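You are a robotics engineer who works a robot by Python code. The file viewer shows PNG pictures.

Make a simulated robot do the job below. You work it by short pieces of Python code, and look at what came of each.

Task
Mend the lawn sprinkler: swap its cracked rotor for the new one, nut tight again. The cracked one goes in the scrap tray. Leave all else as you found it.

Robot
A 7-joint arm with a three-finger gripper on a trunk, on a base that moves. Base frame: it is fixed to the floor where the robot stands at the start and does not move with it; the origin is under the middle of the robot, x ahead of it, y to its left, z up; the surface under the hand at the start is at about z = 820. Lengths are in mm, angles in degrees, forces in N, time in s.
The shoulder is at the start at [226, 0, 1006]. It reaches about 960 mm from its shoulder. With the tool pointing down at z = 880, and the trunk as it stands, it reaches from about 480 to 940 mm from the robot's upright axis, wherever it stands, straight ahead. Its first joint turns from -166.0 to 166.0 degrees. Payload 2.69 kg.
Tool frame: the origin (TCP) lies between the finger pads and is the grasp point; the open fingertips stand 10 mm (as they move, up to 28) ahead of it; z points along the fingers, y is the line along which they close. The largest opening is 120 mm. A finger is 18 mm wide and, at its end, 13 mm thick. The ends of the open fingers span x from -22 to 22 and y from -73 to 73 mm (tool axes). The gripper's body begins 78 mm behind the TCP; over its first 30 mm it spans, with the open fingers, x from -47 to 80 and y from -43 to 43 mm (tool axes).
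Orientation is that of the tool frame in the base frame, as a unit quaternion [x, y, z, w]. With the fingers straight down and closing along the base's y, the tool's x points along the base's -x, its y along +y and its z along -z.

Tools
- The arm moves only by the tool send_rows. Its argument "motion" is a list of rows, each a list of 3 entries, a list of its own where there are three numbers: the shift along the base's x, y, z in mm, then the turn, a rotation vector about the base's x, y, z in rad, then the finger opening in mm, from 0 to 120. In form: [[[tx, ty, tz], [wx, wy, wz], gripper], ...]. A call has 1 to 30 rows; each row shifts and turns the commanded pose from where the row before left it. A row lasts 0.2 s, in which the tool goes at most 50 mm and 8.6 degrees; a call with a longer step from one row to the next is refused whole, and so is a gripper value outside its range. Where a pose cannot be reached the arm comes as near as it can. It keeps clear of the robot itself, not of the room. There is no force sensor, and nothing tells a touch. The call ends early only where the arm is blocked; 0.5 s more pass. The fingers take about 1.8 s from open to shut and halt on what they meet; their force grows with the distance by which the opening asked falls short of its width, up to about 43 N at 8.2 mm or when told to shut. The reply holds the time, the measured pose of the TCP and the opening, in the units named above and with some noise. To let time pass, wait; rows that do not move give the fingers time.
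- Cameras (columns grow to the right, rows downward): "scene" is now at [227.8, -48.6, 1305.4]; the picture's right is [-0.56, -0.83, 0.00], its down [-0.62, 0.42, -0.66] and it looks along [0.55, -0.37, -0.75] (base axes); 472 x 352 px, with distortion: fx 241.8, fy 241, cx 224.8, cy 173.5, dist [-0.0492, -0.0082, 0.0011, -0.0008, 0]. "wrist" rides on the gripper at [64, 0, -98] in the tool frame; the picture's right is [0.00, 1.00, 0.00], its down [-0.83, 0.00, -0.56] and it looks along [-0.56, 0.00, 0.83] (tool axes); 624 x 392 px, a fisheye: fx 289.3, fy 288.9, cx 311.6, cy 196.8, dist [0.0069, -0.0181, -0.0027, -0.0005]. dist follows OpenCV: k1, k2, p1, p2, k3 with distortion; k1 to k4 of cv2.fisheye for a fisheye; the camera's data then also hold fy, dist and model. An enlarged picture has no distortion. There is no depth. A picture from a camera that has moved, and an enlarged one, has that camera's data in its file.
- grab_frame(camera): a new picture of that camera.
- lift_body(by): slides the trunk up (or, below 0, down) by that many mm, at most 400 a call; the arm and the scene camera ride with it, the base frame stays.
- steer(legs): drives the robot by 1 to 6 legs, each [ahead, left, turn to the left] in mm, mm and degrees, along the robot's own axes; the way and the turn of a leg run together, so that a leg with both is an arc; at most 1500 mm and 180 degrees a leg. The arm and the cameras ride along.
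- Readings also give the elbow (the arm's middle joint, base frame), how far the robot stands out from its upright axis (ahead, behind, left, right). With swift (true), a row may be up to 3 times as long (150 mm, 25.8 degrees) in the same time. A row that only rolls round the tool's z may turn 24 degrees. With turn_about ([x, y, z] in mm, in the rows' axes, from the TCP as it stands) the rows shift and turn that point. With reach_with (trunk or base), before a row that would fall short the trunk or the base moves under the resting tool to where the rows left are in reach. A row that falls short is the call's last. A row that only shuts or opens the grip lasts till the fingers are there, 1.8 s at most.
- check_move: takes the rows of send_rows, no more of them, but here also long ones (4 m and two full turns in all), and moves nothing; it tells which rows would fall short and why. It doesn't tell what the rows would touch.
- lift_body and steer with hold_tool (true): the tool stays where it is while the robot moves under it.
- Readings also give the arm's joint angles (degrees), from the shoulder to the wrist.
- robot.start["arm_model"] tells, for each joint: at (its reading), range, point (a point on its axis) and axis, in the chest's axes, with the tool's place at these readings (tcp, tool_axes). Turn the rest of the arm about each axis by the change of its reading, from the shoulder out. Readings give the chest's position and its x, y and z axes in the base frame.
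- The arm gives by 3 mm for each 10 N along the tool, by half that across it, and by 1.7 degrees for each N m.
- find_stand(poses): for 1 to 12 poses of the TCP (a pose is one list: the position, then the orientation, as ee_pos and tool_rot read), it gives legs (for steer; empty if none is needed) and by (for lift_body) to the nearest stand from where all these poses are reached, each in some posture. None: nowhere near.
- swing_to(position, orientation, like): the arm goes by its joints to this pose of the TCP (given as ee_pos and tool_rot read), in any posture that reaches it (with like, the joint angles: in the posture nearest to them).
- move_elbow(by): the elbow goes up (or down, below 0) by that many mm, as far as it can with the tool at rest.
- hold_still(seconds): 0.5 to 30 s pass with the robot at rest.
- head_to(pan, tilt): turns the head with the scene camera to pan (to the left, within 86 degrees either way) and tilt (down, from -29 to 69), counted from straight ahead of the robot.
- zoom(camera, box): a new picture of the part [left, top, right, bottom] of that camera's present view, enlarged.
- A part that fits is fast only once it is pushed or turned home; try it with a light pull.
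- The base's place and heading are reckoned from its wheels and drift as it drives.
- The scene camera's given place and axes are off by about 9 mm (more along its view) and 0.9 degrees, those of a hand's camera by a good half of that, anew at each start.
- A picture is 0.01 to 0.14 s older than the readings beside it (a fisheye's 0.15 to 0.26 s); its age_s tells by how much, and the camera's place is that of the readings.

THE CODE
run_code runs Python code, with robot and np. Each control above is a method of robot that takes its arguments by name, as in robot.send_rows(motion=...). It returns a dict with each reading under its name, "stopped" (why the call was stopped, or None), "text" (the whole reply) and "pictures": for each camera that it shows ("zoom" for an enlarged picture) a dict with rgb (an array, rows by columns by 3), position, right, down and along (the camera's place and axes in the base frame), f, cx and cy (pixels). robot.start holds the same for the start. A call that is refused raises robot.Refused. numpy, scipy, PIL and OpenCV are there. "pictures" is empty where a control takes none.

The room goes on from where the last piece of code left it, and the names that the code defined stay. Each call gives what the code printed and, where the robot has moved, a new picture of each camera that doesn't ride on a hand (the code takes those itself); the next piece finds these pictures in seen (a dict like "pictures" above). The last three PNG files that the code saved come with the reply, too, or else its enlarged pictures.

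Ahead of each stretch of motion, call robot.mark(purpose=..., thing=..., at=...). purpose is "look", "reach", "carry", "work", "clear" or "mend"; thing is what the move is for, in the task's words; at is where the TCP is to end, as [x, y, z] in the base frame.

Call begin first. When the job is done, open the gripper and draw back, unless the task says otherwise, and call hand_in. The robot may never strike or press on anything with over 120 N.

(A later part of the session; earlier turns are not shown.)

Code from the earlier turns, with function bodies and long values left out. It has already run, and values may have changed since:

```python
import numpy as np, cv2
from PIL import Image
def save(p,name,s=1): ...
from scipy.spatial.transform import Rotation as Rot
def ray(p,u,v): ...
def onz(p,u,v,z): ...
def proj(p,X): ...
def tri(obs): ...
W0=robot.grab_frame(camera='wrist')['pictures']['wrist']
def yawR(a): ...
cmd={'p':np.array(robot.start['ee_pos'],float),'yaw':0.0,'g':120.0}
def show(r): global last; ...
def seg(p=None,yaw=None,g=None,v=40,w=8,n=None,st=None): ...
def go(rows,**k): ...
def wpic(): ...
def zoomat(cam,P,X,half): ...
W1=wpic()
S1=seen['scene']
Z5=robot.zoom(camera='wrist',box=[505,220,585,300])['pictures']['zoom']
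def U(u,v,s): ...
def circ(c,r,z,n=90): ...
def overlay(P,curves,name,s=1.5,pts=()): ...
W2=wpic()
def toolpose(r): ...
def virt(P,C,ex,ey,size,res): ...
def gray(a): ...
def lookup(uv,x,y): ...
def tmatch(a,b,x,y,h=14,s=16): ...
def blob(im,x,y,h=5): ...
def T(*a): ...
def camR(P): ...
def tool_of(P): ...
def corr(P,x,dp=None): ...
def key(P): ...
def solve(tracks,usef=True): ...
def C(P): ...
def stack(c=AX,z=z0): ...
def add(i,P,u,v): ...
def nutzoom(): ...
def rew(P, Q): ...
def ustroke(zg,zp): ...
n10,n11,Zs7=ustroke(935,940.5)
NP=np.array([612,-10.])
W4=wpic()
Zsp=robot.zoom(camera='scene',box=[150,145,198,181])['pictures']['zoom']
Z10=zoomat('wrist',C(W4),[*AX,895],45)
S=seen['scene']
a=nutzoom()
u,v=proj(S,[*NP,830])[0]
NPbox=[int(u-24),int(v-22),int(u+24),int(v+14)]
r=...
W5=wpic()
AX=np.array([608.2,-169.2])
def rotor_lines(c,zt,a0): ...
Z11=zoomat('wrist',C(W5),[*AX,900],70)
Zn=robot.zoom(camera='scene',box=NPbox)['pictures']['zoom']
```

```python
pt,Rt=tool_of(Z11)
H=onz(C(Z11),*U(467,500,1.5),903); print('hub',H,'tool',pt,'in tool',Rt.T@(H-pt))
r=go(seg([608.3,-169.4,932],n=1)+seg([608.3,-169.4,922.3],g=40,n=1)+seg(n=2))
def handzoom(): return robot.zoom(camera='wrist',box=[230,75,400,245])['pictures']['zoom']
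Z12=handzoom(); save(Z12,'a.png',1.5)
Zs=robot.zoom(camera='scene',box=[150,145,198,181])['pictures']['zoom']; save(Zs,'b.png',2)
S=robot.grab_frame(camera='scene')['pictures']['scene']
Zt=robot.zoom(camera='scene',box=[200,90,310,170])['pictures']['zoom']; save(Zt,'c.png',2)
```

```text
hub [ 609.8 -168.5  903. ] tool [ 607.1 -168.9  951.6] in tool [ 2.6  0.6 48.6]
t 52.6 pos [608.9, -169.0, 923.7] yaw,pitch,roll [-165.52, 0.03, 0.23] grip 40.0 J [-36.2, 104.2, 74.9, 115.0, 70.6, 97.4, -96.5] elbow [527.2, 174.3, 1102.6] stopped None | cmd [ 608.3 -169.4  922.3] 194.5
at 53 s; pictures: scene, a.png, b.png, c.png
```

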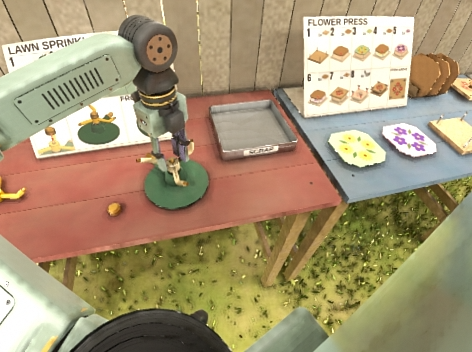

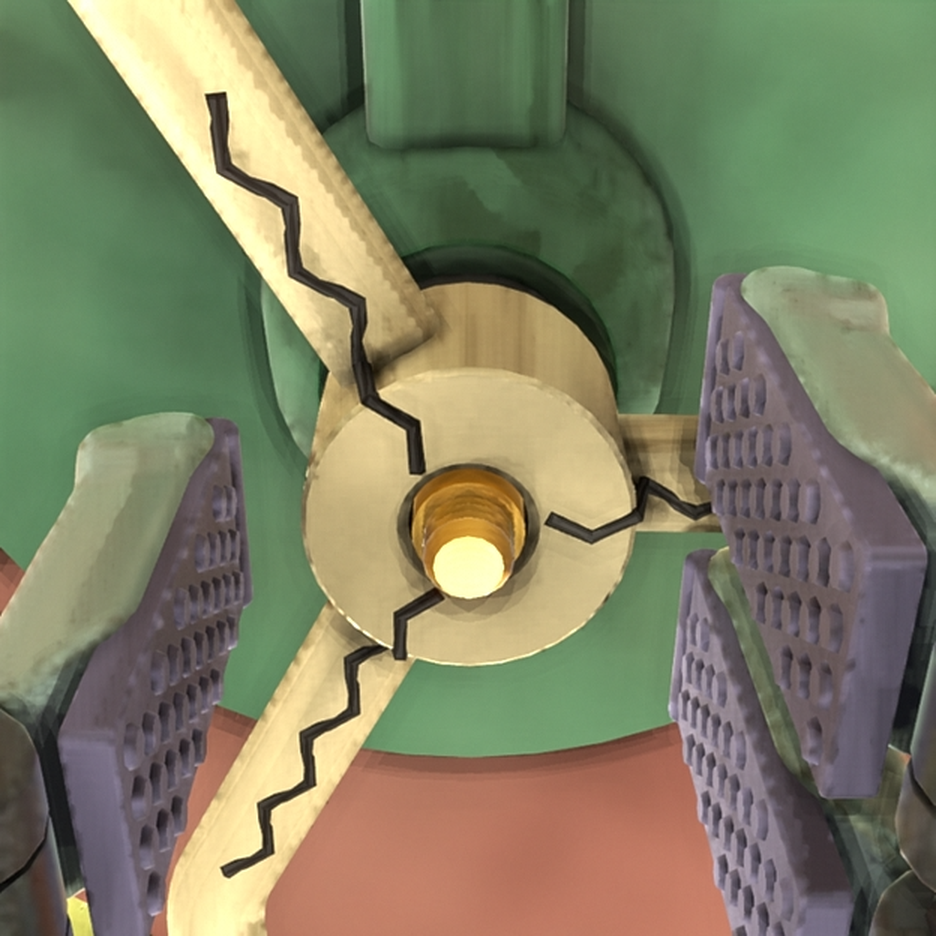

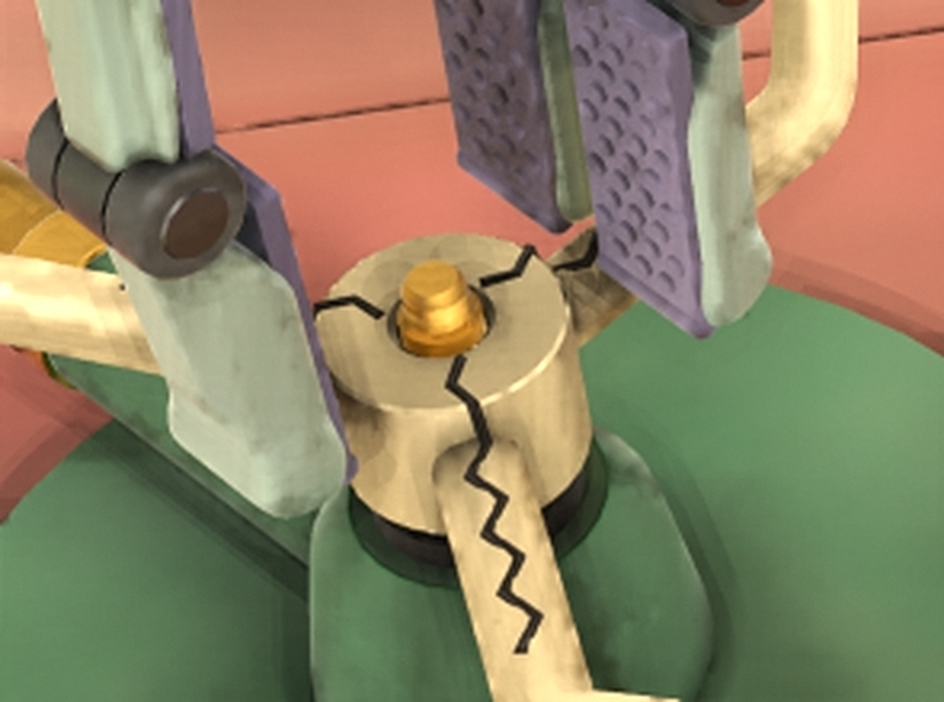

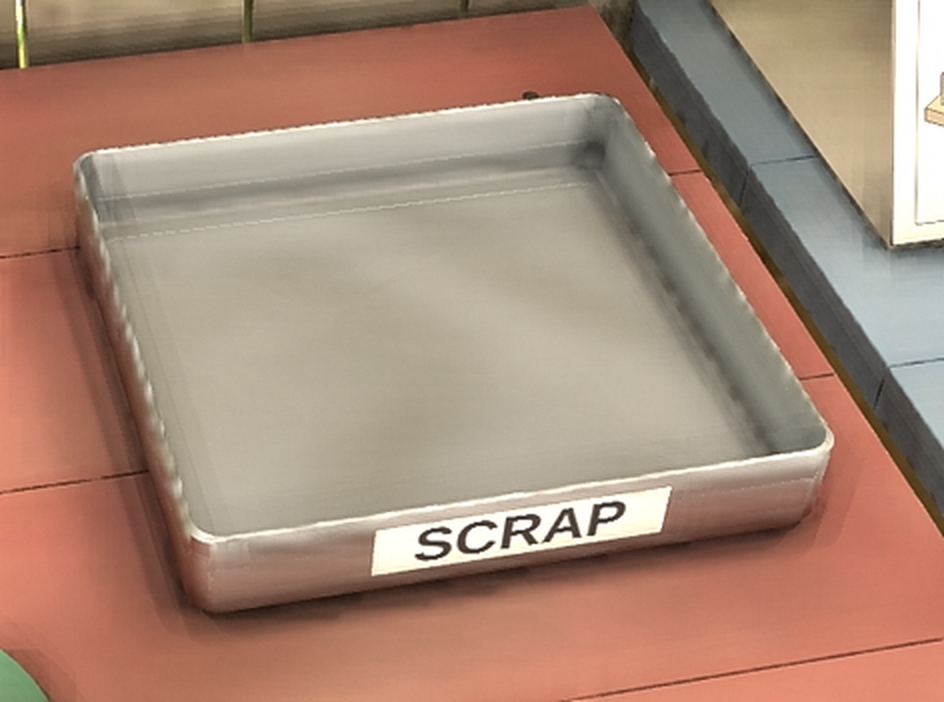

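```python
Wa,Wb,Wc=C(W1),C(W2),C(W0)
for n,obs in [('near-left',[(Zt,*U(196,536,2)),(Wb,388/1.5,356/1.5),(Wc,434/1.5,372/1.5)]),('near-right',[(Zt,*U(833,447,2)),(Wa,79/1.5,163/1.5)]),('far-left',[(Zt,*U(76,156,2)),(Wb,565/1.5,478/1.5),(Wc,388/1.5,478/1.5)]),('far-right',[(Zt,*U(612,94,2)),(Wb,415/1.5,538/1.5),(Wc,230/1.5,440/1.5)])]:
    print(n,tri(obs),onz(*obs[0],860))
r=go(seg(g=0,n=1)+seg(n=1))
Z13=handzoom(); Rg=r
robot.mark(purpose='work',thing='cracked rotor',at=[608.3,-169.4,965])
r=go(seg([608.3,-169.4,928],n=1)+seg([608.3,-169.4,944],n=1)+seg([608.3,-169.4,968],n=1)+seg(n=1))
Z14=handzoom(); Image.fromarray(np.hstack([Z13['rgb'],Z14['rgb']])).save('a.png')
Zs=robot.zoom(camera='scene',box=[135,125,215,185])['pictures']['zoom']; save(Zs,'b.png',2)
```

```text
near-left (array([ 611.6, -309.5,  860.6]), [7.8, 1.8, 6.4]) [ 621.9 -309.6  860. ]
near-right (array([ 534.3, -498.7,  865.7]), [1.8, 1.8]) [ 539.6 -507.   860. ]
far-left (array([ 801.8, -380.7,  866.1]), [8.3, 2.2, 6.6]) [ 823.8 -389.4  860. ]
far-right (array([ 730.2, -578.4,  866.3]), [2.6, 6.5, 4.0]) [ 741.3 -588.9  860. ]
t 53.8 pos [608.7, -168.9, 923.7] yaw,pitch,roll [-165.52, 0.03, 0.23] grip 28.6 J [-36.2, 104.2, 74.9, 115.1, 70.6, 97.4, -96.5] elbow [527.2, 174.3, 1102.6] stopped None | cmd [ 608.3 -169.4  922.3] 194.5
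t 55.0 pos [607.3, -169.2, 968.9] yaw,pitch,roll [-165.52, 0.03, 0.23] grip 28.6 J [-36.0, 107.5, 70.7, 111.8, 66.2, 100.6, -95.5] elbow [521.6, 171.3, 1125.1] stopped None | cmd [ 608.3 -169.4  968. ] 194.5
at 55 s; pictures: scene, a.png, b.png
```

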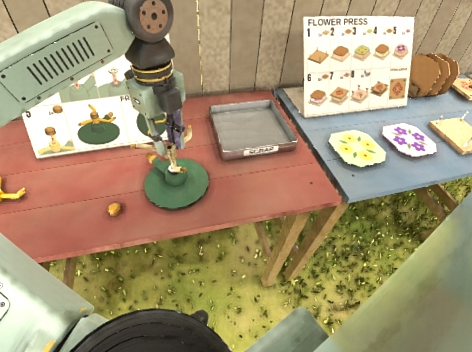

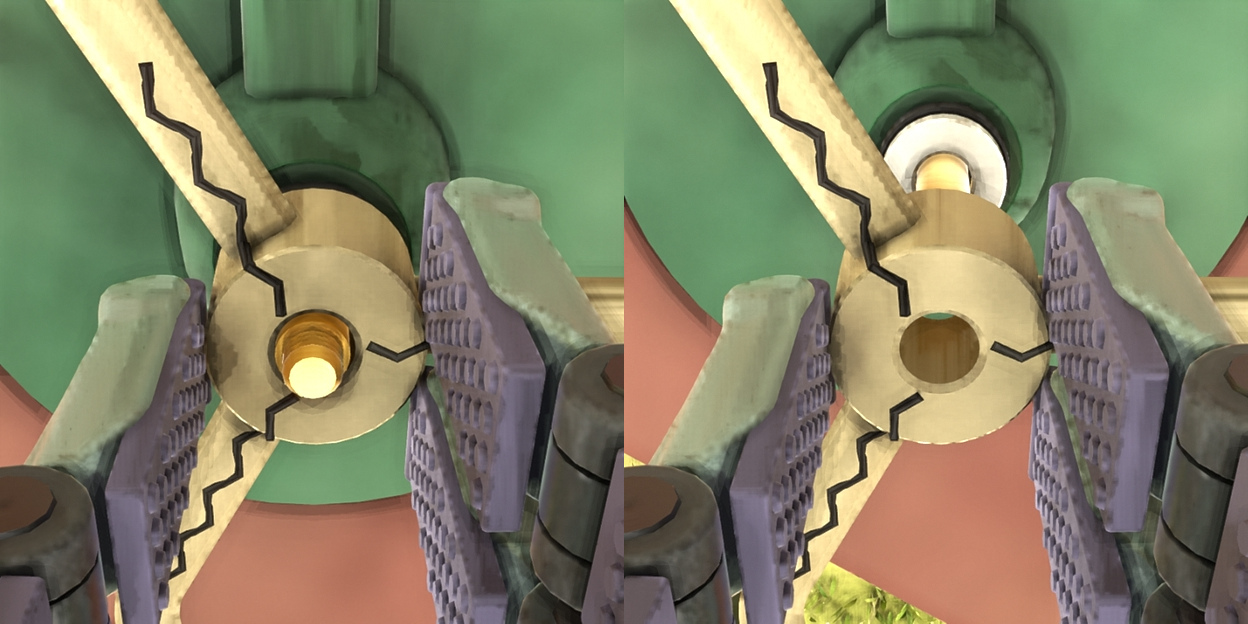

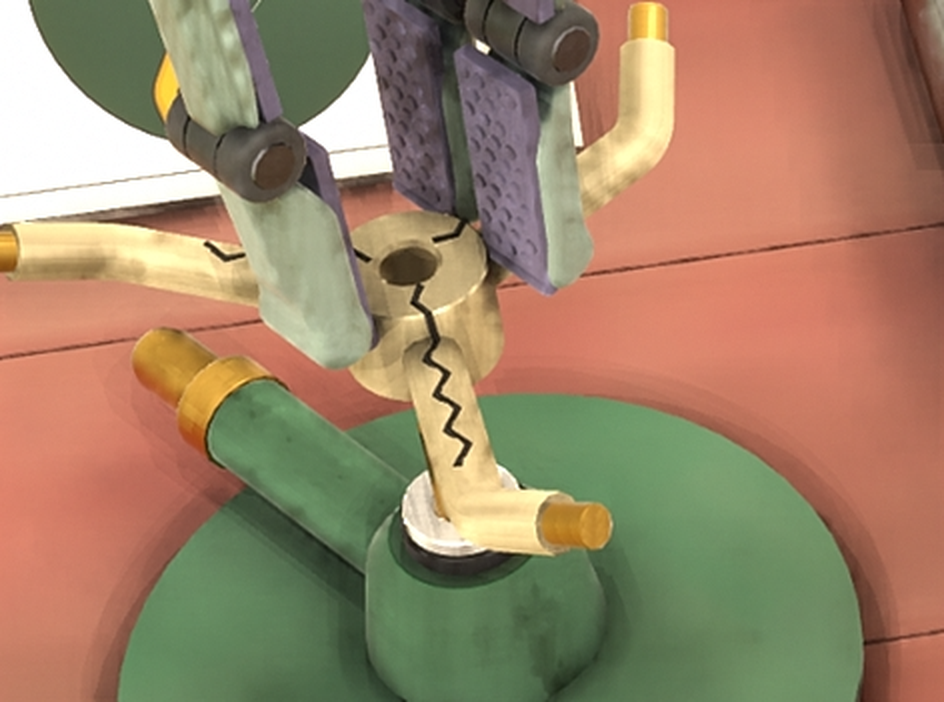

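```python
robot.mark(purpose='carry',thing='cracked rotor',at=[672,-449,868])
def smooth(pts,n,yaw=None,g=None,ease=True):
    from scipy.interpolate import PchipInterpolator
    P=np.array([cmd['p']]+[np.array(p,float) for p in pts]); s=np.r_[0,np.cumsum(np.linalg.norm(np.diff(P,axis=0),axis=1))]; f=PchipInterpolator(s/s[-1],P)
    y0=cmd['yaw']; g0=cmd['g']; rows=[]
    for i in range(1,n+1):
        t=i/n; u=0.5*t+0.5*(3*t*t-2*t**3) if ease else t
        rows+=seg(f(u),None if yaw is None else y0+(yaw-y0)*t,None if g is None else g0+(g-g0)*t,n=1)
    print('max step',round(max(np.linalg.norm(r[0]) for r in rows),1),round(np.degrees(max(abs(r[1][2]) for r in rows)),1))
    return rows
r=go(smooth([[616,-205,975],[650,-355,965],[670,-440,940],[672,-449,915]],9)+seg(n=1))
W6=wpic(); save(W6,'a.png',1.5)
Zt2=robot.zoom(camera='scene',box=[200,90,310,170])['pictures']['zoom']; save(Zt2,'b.png',2)
Zsp2=robot.zoom(camera='scene',box=[150,145,198,181])['pictures']['zoom']; save(Zsp2,'c.png',2)
```

```text
max step 43.4 0.0
t 57.3 pos [671.0, -449.5, 915.7] yaw,pitch,roll [-165.52, 0.03, 0.23] grip 28.6 J [12.4, 105.8, 91.0, 63.8, 75.3, 96.3, -91.3] elbow [555.0, -111.6, 1103.8] stopped None | cmd [ 672. -449.  915.] 194.5
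at 57 s; pictures: scene, a.png, b.png, c.png
```

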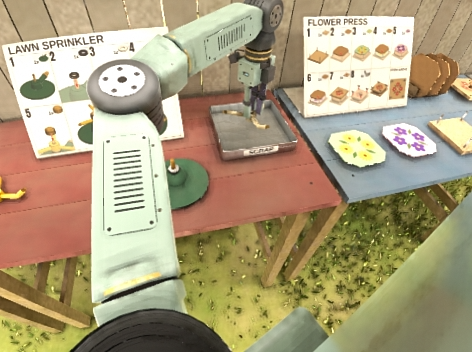

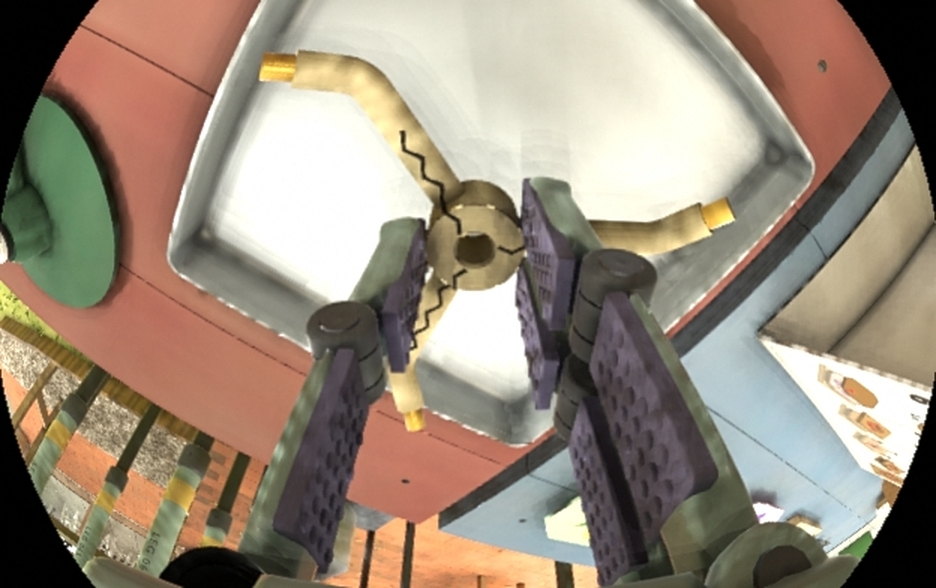

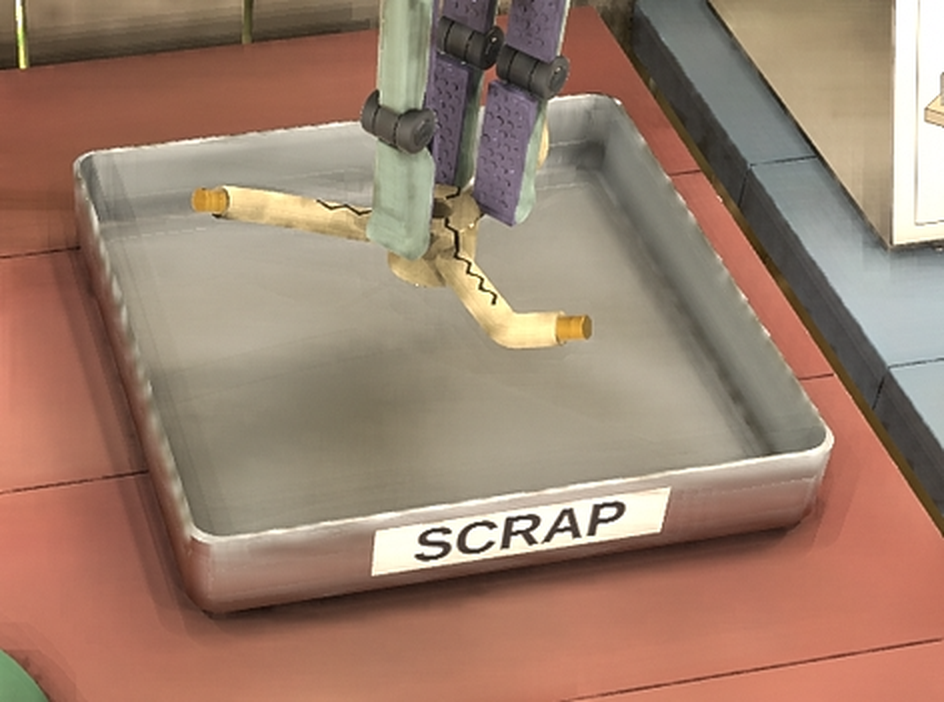

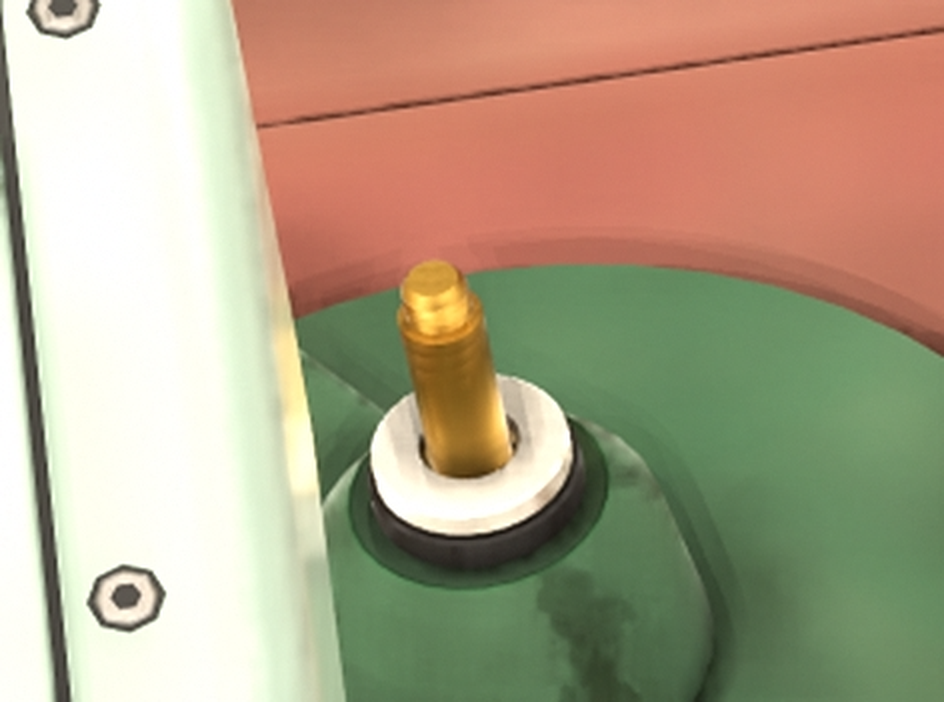

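```python
Wq=C(W6)
cs=[tri([(Wq,168/1.5,263/1.5),(Wb,388/1.5,356/1.5),(Wc,434/1.5,372/1.5)]),tri([(Wq,815/1.5,168/1.5),(Wb,415/1.5,538/1.5),(Wc,230/1.5,440/1.5)]),tri([(Wq,525/1.5,445/1.5),(Wa,79/1.5,163/1.5)])]
print(cs); ctr=(cs[0][0]+cs[1][0])/2; print(ctr)
print([onz(Wq,u/1.5,v/1.5,905) for u,v in [(260,68),(735,211),(415,430)]])
if np.linalg.norm(ctr[:2]-[669,-442])<9:
    r=go(seg([672,-449,890],n=1)+seg([672,-449,875],n=1)+seg([672,-449,868],n=1)+seg(n=1))
    W=wpic(); save(W,'a.png',1.5)
    Zt2=robot.zoom(camera='scene',box=[200,90,310,170])['pictures']['zoom']; save(Zt2,'b.png',2)
```

```text
[(array([ 609.8, -312. ,  856.3]), [1.2, 1.6, 1.8]), (array([ 734.8, -584.1,  861.9]), [2.7, 7.0, 4.7]), (array([ 535.1, -514.8,  853.8]), [2.7, 2.7])]
[ 672.3 -448.   859.1]
[array([ 713.9, -380.9,  905. ]), array([ 710.6, -516.5,  905. ]), array([ 595.1, -444.4,  905. ])]
t 58.1 pos [670.9, -448.4, 869.1] yaw,pitch,roll [-165.52, 0.03, 0.23] grip 28.6 J [11.4, 102.6, 93.0, 66.8, 77.2, 92.5, -92.6] elbow [563.9, -103.0, 1081.9] stopped None | cmd [ 672. -449.  868.] 194.5
at 58 s; pictures: scene, a.png, b.png
```

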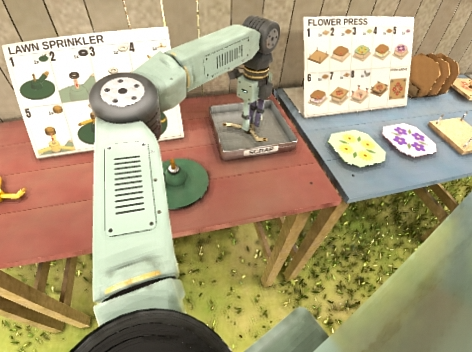

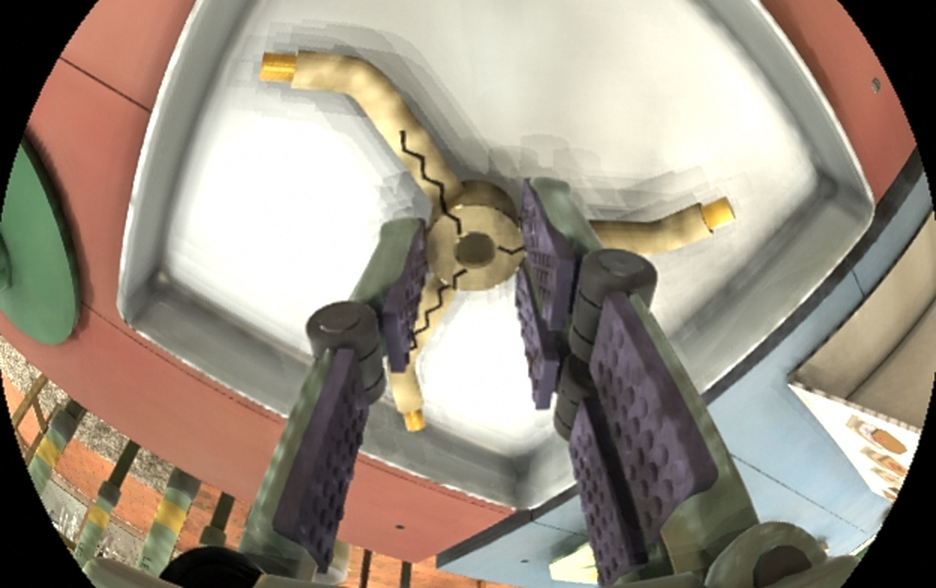

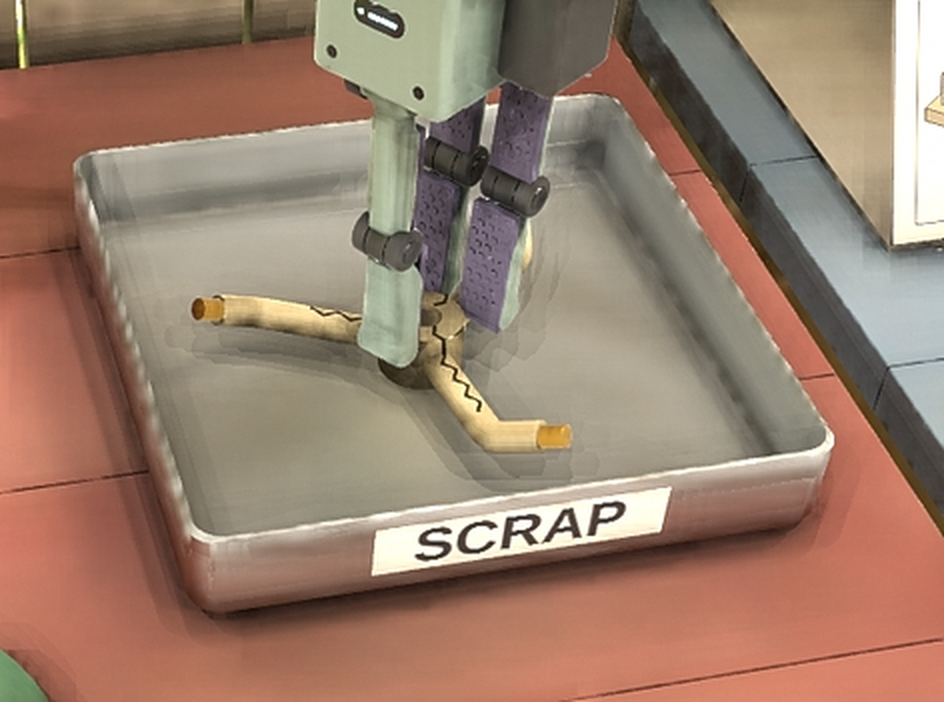

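```python
Zc5=C(Z5)
HN=onz(Zc5,*U(314,396,1.5),846); print('hub',HN)
for u,v,zz in [(208,298,840),(180,495,840),(500,325,839)]:
    X=onz(Zc5,*U(u,v,1.5),zz); d=X-HN; print(X,np.hypot(*d[:2]),np.degrees(np.arctan2(d[1],d[0])))
for u,v in [(148,328),(213,558),(645,304)]:
    X=onz(Zc5,*U(u,v,1.5),853); d=X-HN; print('tip',X,np.hypot(*d[:2]),np.degrees(np.arctan2(d[1],d[0])))
print('card left',tri([(C(W0),712/1.5,478/1.5),(S1,37,158)]))
Zr=robot.zoom(camera='scene',box=[0,160,64,208])['pictures']['zoom']; save(Zr,'a.png',1.5)
Zr=robot.zoom(camera='scene',box=[0,20,130,170])['pictures']['zoom']; save(Zr,'b.png',1.5)
```

```text
hub [811.1 234.6 846. ]
[772.8 184.5 840. ] 63.00658304558222 -127.40310479767442
[870.7 227.1 840. ] 60.05543042894155 -7.1709873437185
[785.7 284.7 839. ] 56.133412199362596 116.91311894386921
tip [772.3 155.9 853. ] 87.75427971760412 -116.24167558905481
tip [888.5 238.  853. ] 77.46453983706856 2.5490572527352073
tip [761.9 297.9 853. ] 80.1859562262892 127.84443178618228
card left (array([904.9, 127.2, 835.9]), [7.1, 7.1])
at 58 s; pictures: a.png, b.png
```

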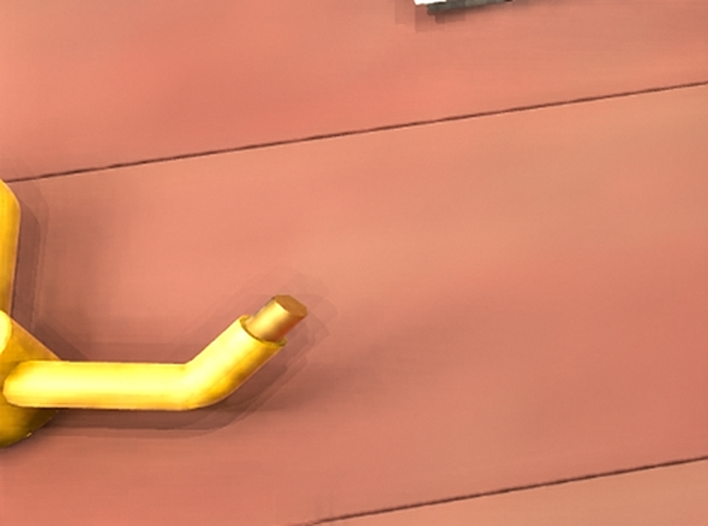

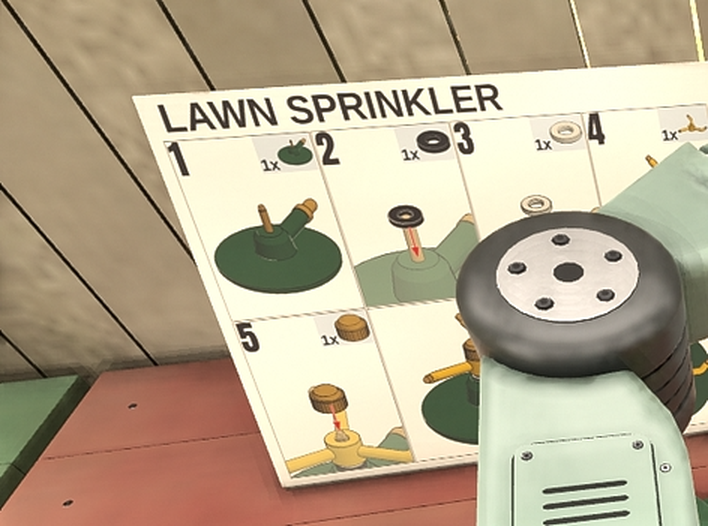

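```python
robot.mark(purpose='clear',thing='cracked rotor',at=[672,-449,915])
r=go(seg([672,-449,866.8],n=1)+seg(g=44,n=1)+seg(n=1)+seg([672,-449,885],n=1)+seg([670,-445,920],n=1))
robot.mark(purpose='reach',thing='new rotor',at=[808,232,866])
bak=dict(cmd)
rows=smooth([[662,-400,965],[655,-250,985],[690,-20,980],[775,175,955],[805,228,925],[808,232,908]],20,yaw=264,g=46)+seg(n=1)
c=robot.check_move(motion=rows); print(c['text'])
```

```text
t 59.9 pos [668.9, -445.4, 919.6] yaw,pitch,roll [-165.52, 0.01, 0.11] grip 43.5 J [11.9, 105.4, 89.6, 64.6, 76.2, 97.0, -91.9] elbow [556.3, -107.4, 1104.8] stopped None | cmd [ 670. -445.  920.] 194.5
max step 47.2 3.5
every row is in reach
at 60 s; pictures: scene
```

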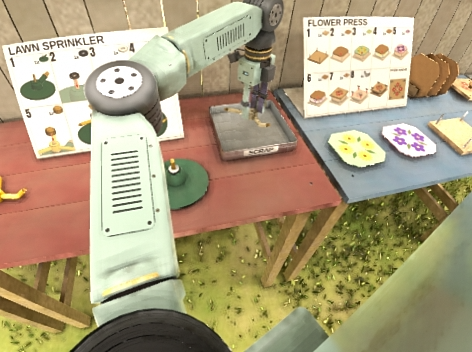

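```python
r=go(rows)
W7=wpic(); save(W7,'a.png',1.5); R7=r
Z15=zoomat('wrist',C(W7),[808,232,845],90); save(Z15,'b.png',1.5)
Zt3=robot.zoom(camera='scene',box=[200,90,310,170])['pictures']['zoom']; save(Zt3,'c.png',1.5)
```

```text
t 64.7 pos [807.9, 231.5, 906.1] yaw,pitch,roll [-95.91, 0.08, 0.09] grip 45.8 J [-55.6, 102.1, 85.9, 66.2, 80.5, 98.6, -95.9] elbow [456.6, 270.4, 1084.1] stopped None | cmd [808. 232. 908.] 264.0
at 65 s; pictures: scene, a.png, b.png, c.png
```

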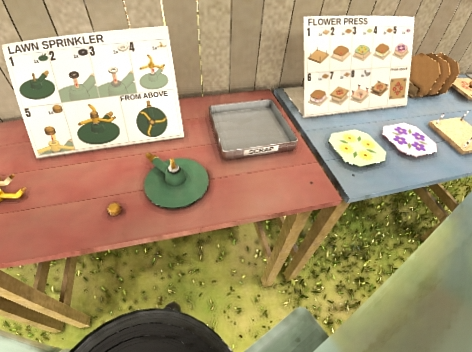

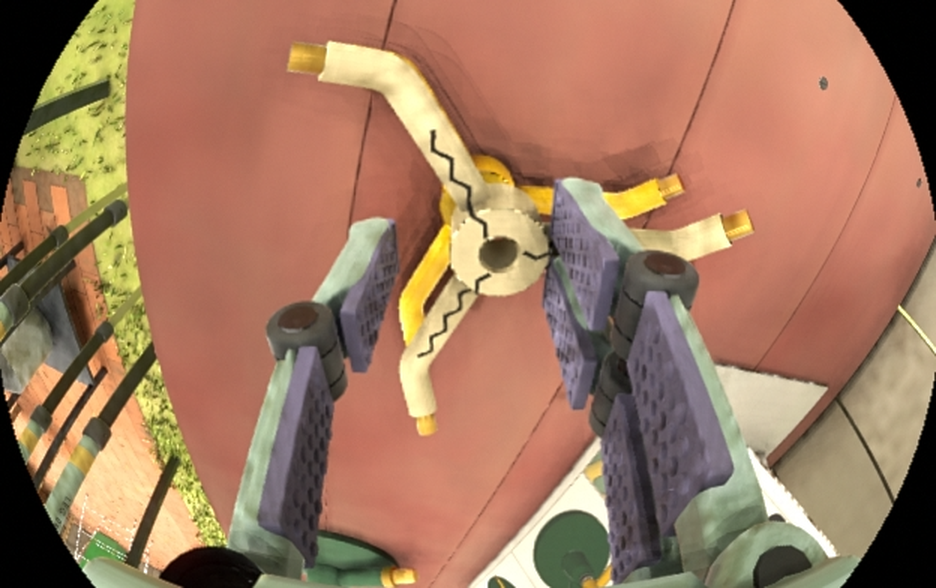

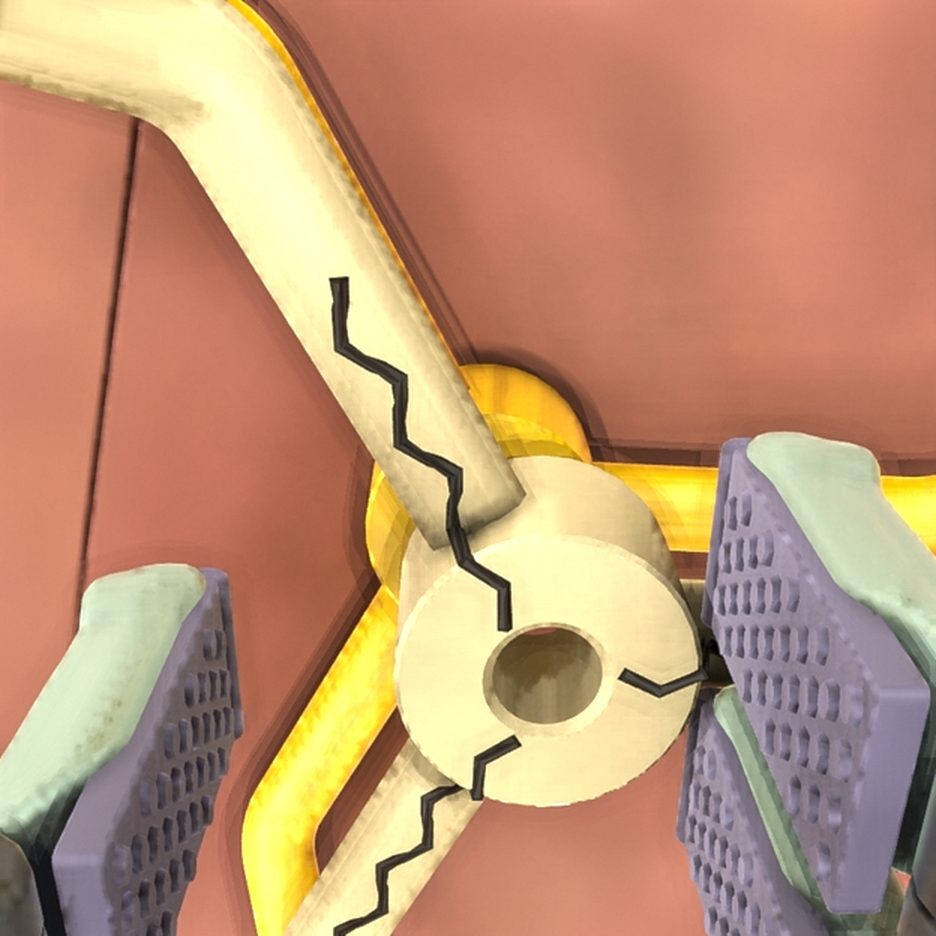

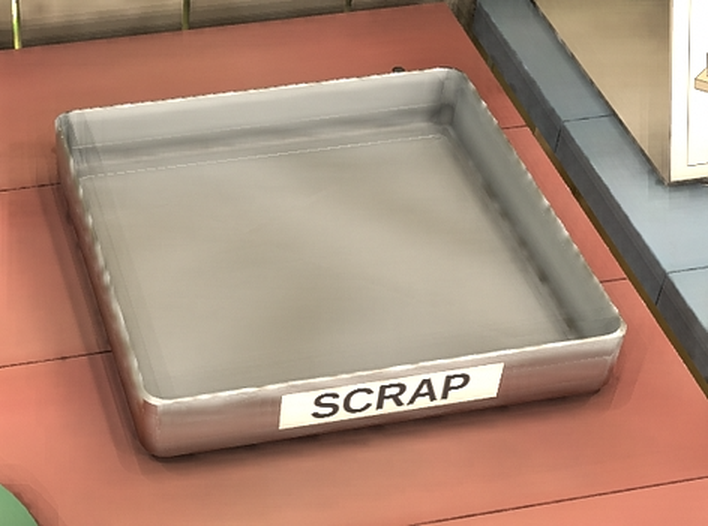

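```python
Zstuck=robot.zoom(camera='wrist',box=[335,125,405,195])['pictures']['zoom']; save(Zstuck,'c.png',1.2)
robot.mark(purpose='mend',thing='cracked rotor',at=[670,-446,870])
r=go(seg(g=0,n=1)+seg(n=1))
Z16=handzoom(); Image.fromarray(np.hstack([Z14['rgb'],Z16['rgb']])).save('a.png')
W8=wpic(); Z17=zoomat('wrist',C(W8),[808,232,845],90); save(Z17,'b.png',1.2)
```

```text
t 65.9 pos [807.9, 231.4, 905.8] yaw,pitch,roll [-95.91, 0.08, 0.09] grip 28.9 J [-55.6, 102.1, 85.9, 66.2, 80.5, 98.6, -95.9] elbow [454.5, 271.2, 1080.2] stopped None | cmd [808. 232. 908.] 264.0
at 66 s; pictures: scene, c.png, a.png, b.png
```

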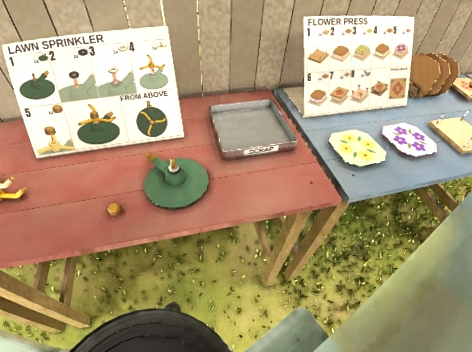

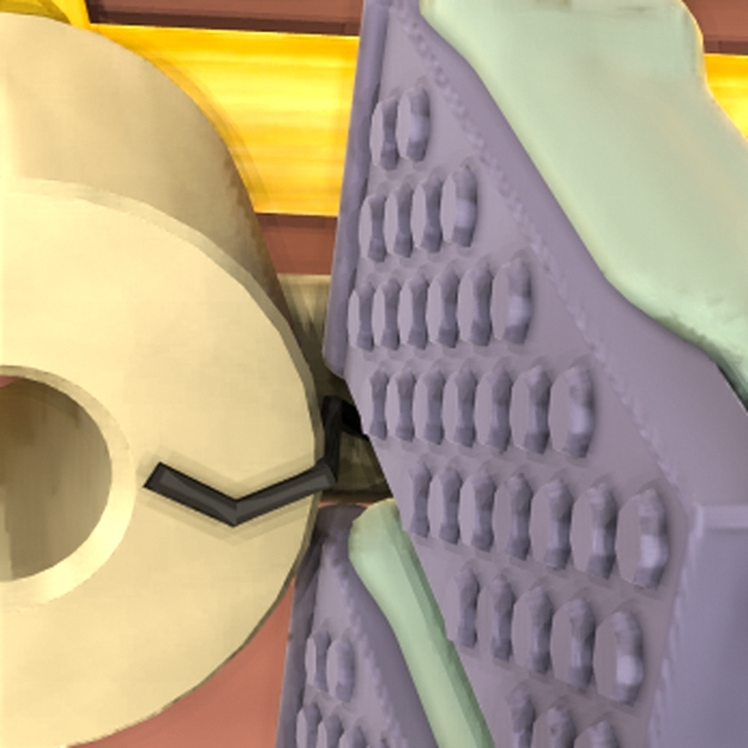

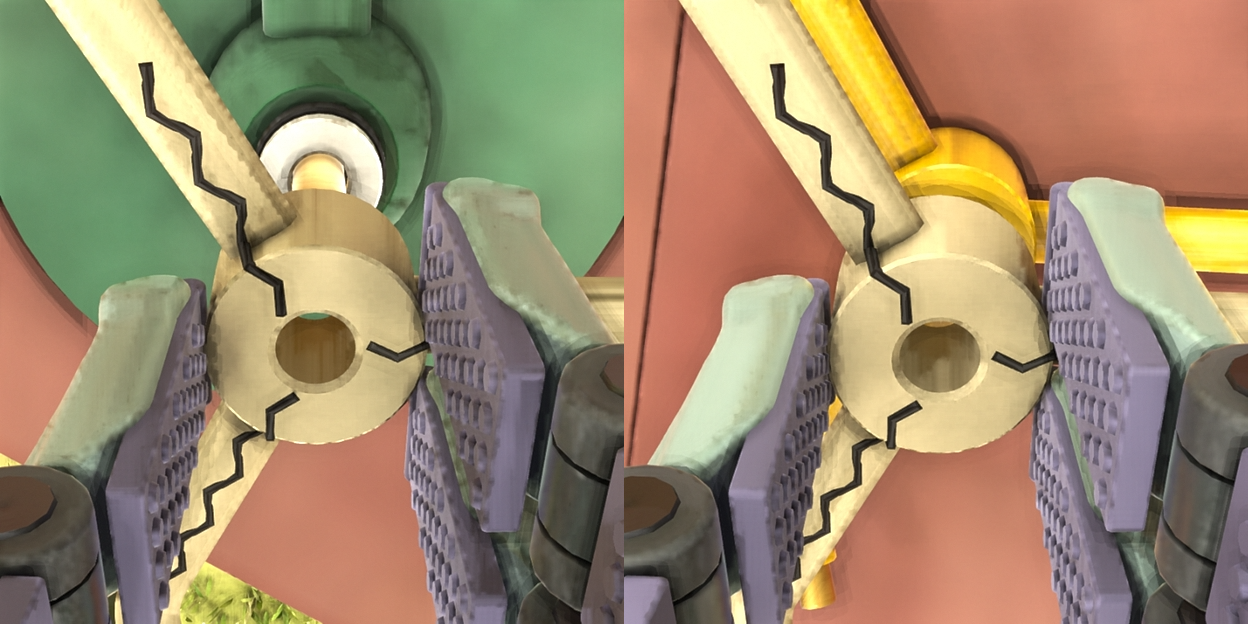

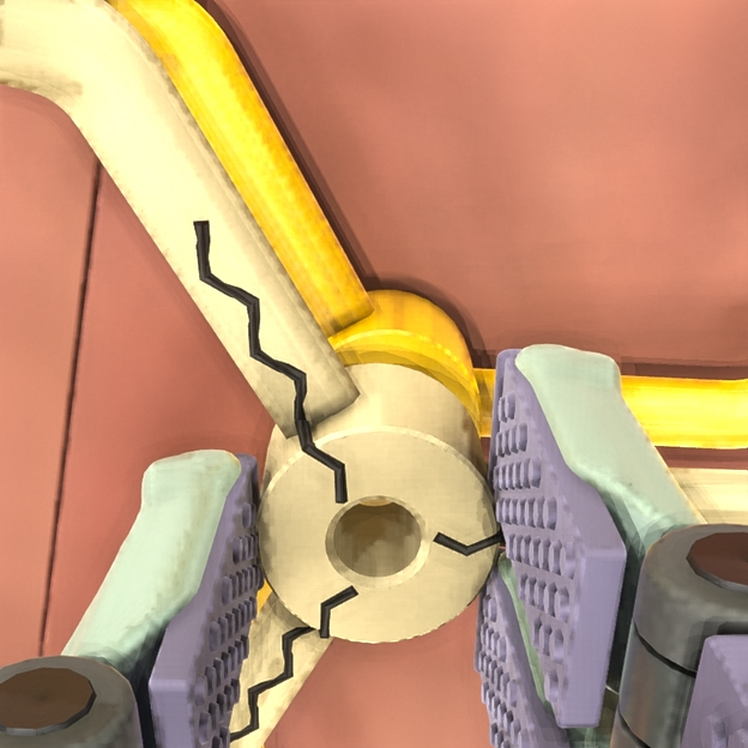

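```python
rows=smooth([[805,228,930],[775,175,965],[690,-20,988],[655,-250,988],[664,-405,962],[670,-444,925],[670,-446,900]],21,yaw=194.5)+seg([670,-446,878],n=1)+seg([670,-446,868.5],n=1)+seg(g=42,n=1)+seg(n=2)
r=go(rows)
W9=wpic(); save(W9,'a.png',1.5)
TB=[215,105,285,157]
Zt4=robot.zoom(camera='scene',box=TB)['pictures']['zoom']; save(Zt4,'b.png',2)
Z18=handzoom(); save(Z18,'c.png',1.2)
```

```text
max step 46.6 3.3
t 71.6 pos [669.9, -446.1, 868.7] yaw,pitch,roll [-165.64, 0.01, 0.11] grip 41.8 J [10.7, 102.5, 92.6, 68.0, 77.4, 92.3, -93.1] elbow [564.5, -100.2, 1082.2] stopped None | cmd [ 670.  -446.   868.5] 194.5
at 72 s; pictures: scene, a.png, b.png, c.png
```

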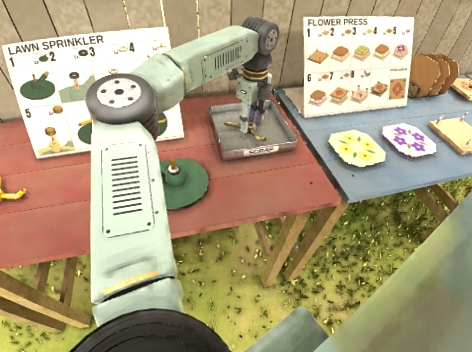

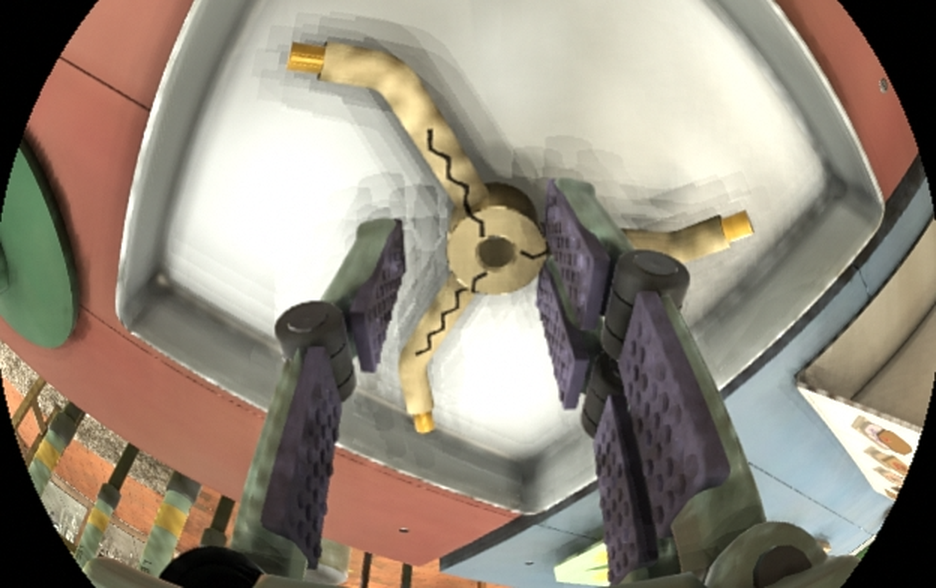

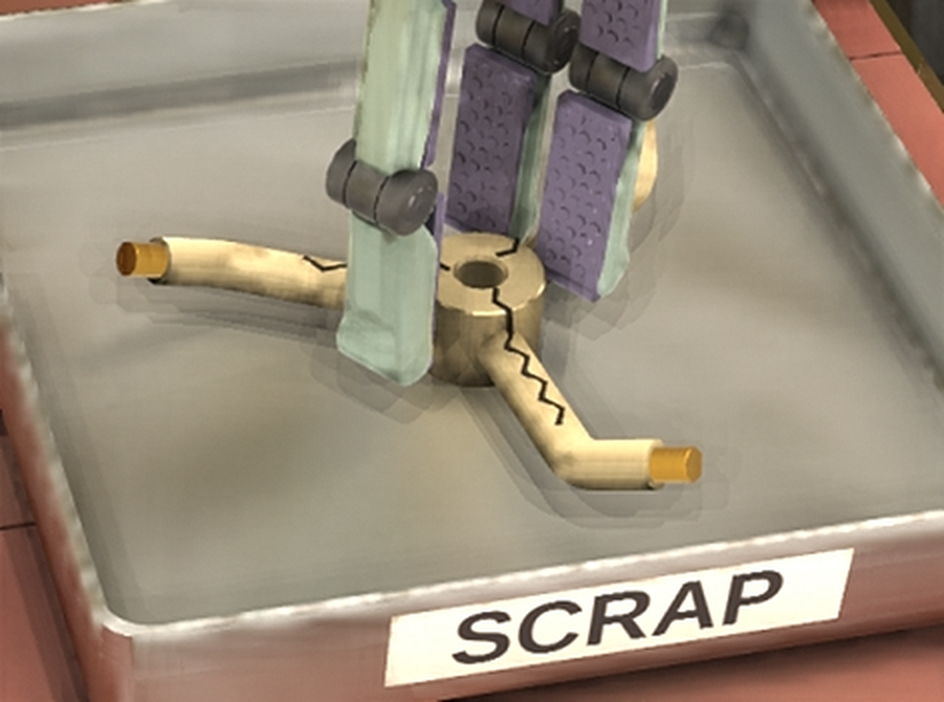

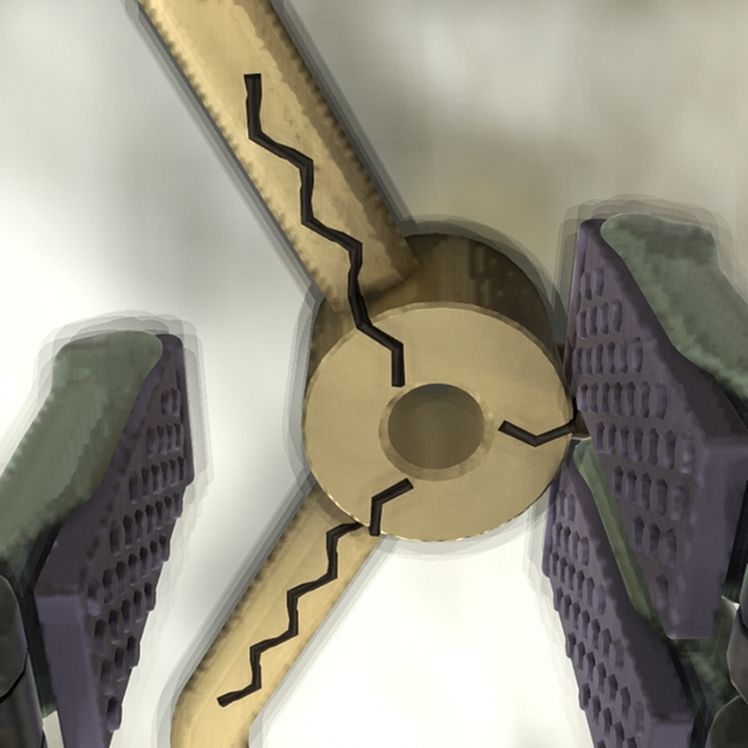

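```python
ty=np.array([np.cos(np.radians(284.5)),np.sin(np.radians(284.5)),0])
PIV=np.array([0,0,-28.]); th=np.radians(25)
rows=[[[0,0,0],(ty*th/4).tolist(),42.] for i in range(4)]+[[[0,0,0],[0,0,0],42.]]
r=robot.send_rows(motion=rows,turn_about=PIV.tolist())
Rtilt=Rot.from_rotvec(ty*th); cmd['p']=cmd['p']+PIV-Rtilt.apply(PIV); show(r)
Zt5=robot.zoom(camera='scene',box=TB)['pictures']['zoom']; save(Zt5,'b.png',2)
Z19=handzoom(); save(Z19,'c.png',1.2)
```

```text
t 72.9 pos [656.8, -449.2, 866.4] yaw,pitch,roll [-164.11, -24.33, 6.52] grip 41.8 J [13.7, 109.6, 101.5, 83.3, 92.8, 89.7, -109.9] elbow [549.2, -115.1, 1121.7] stopped None | cmd [ 658.5 -449.   865.9] 194.5
at 73 s; pictures: scene, b.png, c.png
```

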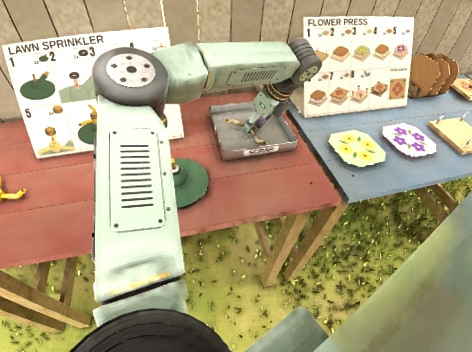

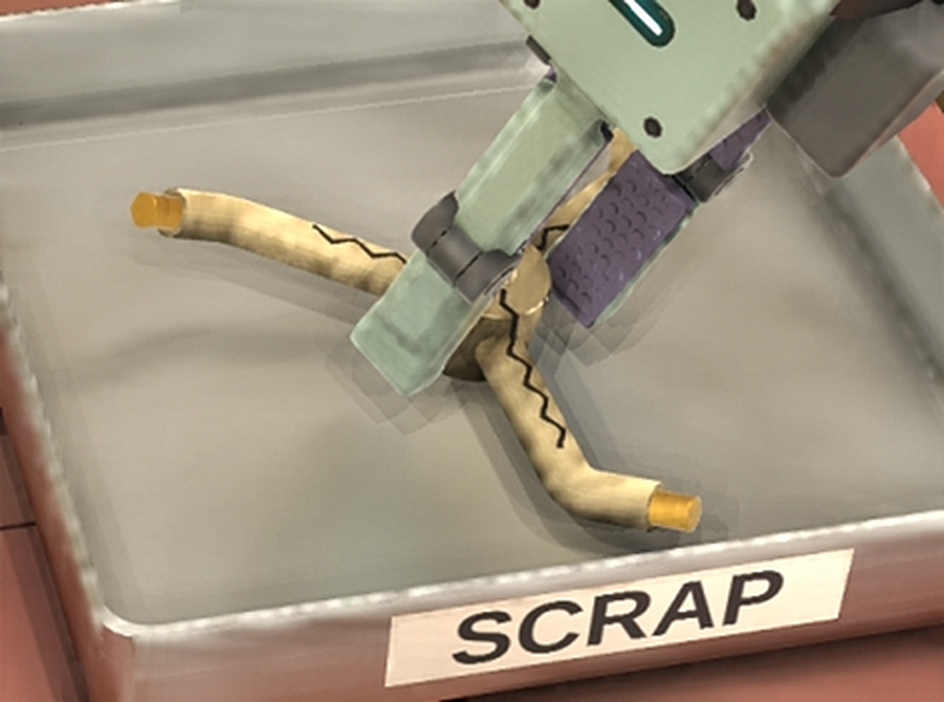

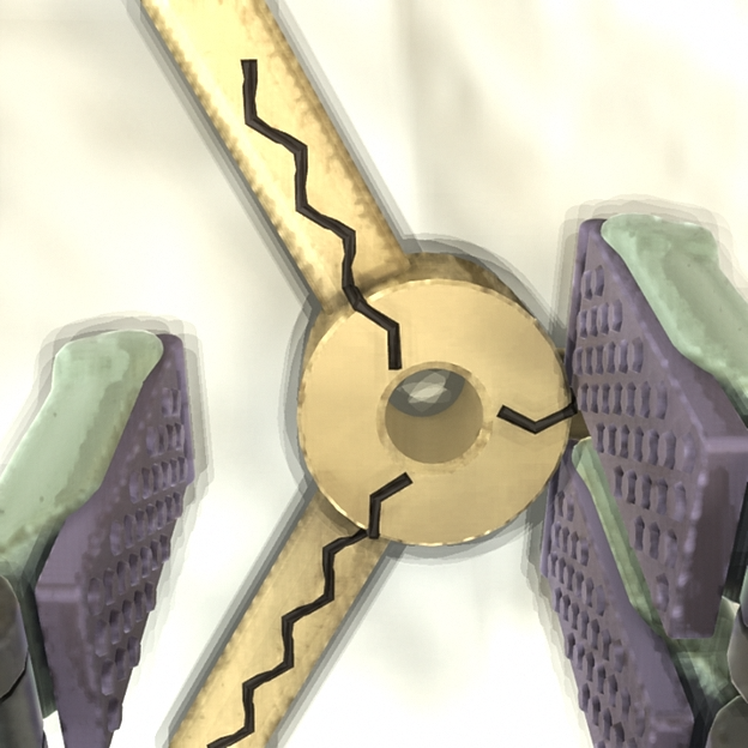

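```python
Zq=robot.zoom(camera='wrist',box=[335,125,405,195])['pictures']['zoom']; save(Zq,'a.png',1.2)
r=go(seg(cmd['p']+[0,0,9],n=1)+seg(n=2))
Zt6=robot.zoom(camera='scene',box=TB)['pictures']['zoom']; save(Zt6,'b.png',2)
Z20=handzoom(); save(Z20,'c.png',1.2)
```

```text
t 73.6 pos [658.5, -448.9, 875.2] yaw,pitch,roll [-164.12, -24.22, 6.51] grip 41.8 J [13.5, 110.2, 100.9, 83.1, 92.2, 90.2, -109.2] elbow [547.2, -110.5, 1124.1] stopped None | cmd [ 658.5 -449.   874.9] 194.5
at 74 s; pictures: scene, a.png, b.png, c.png
```

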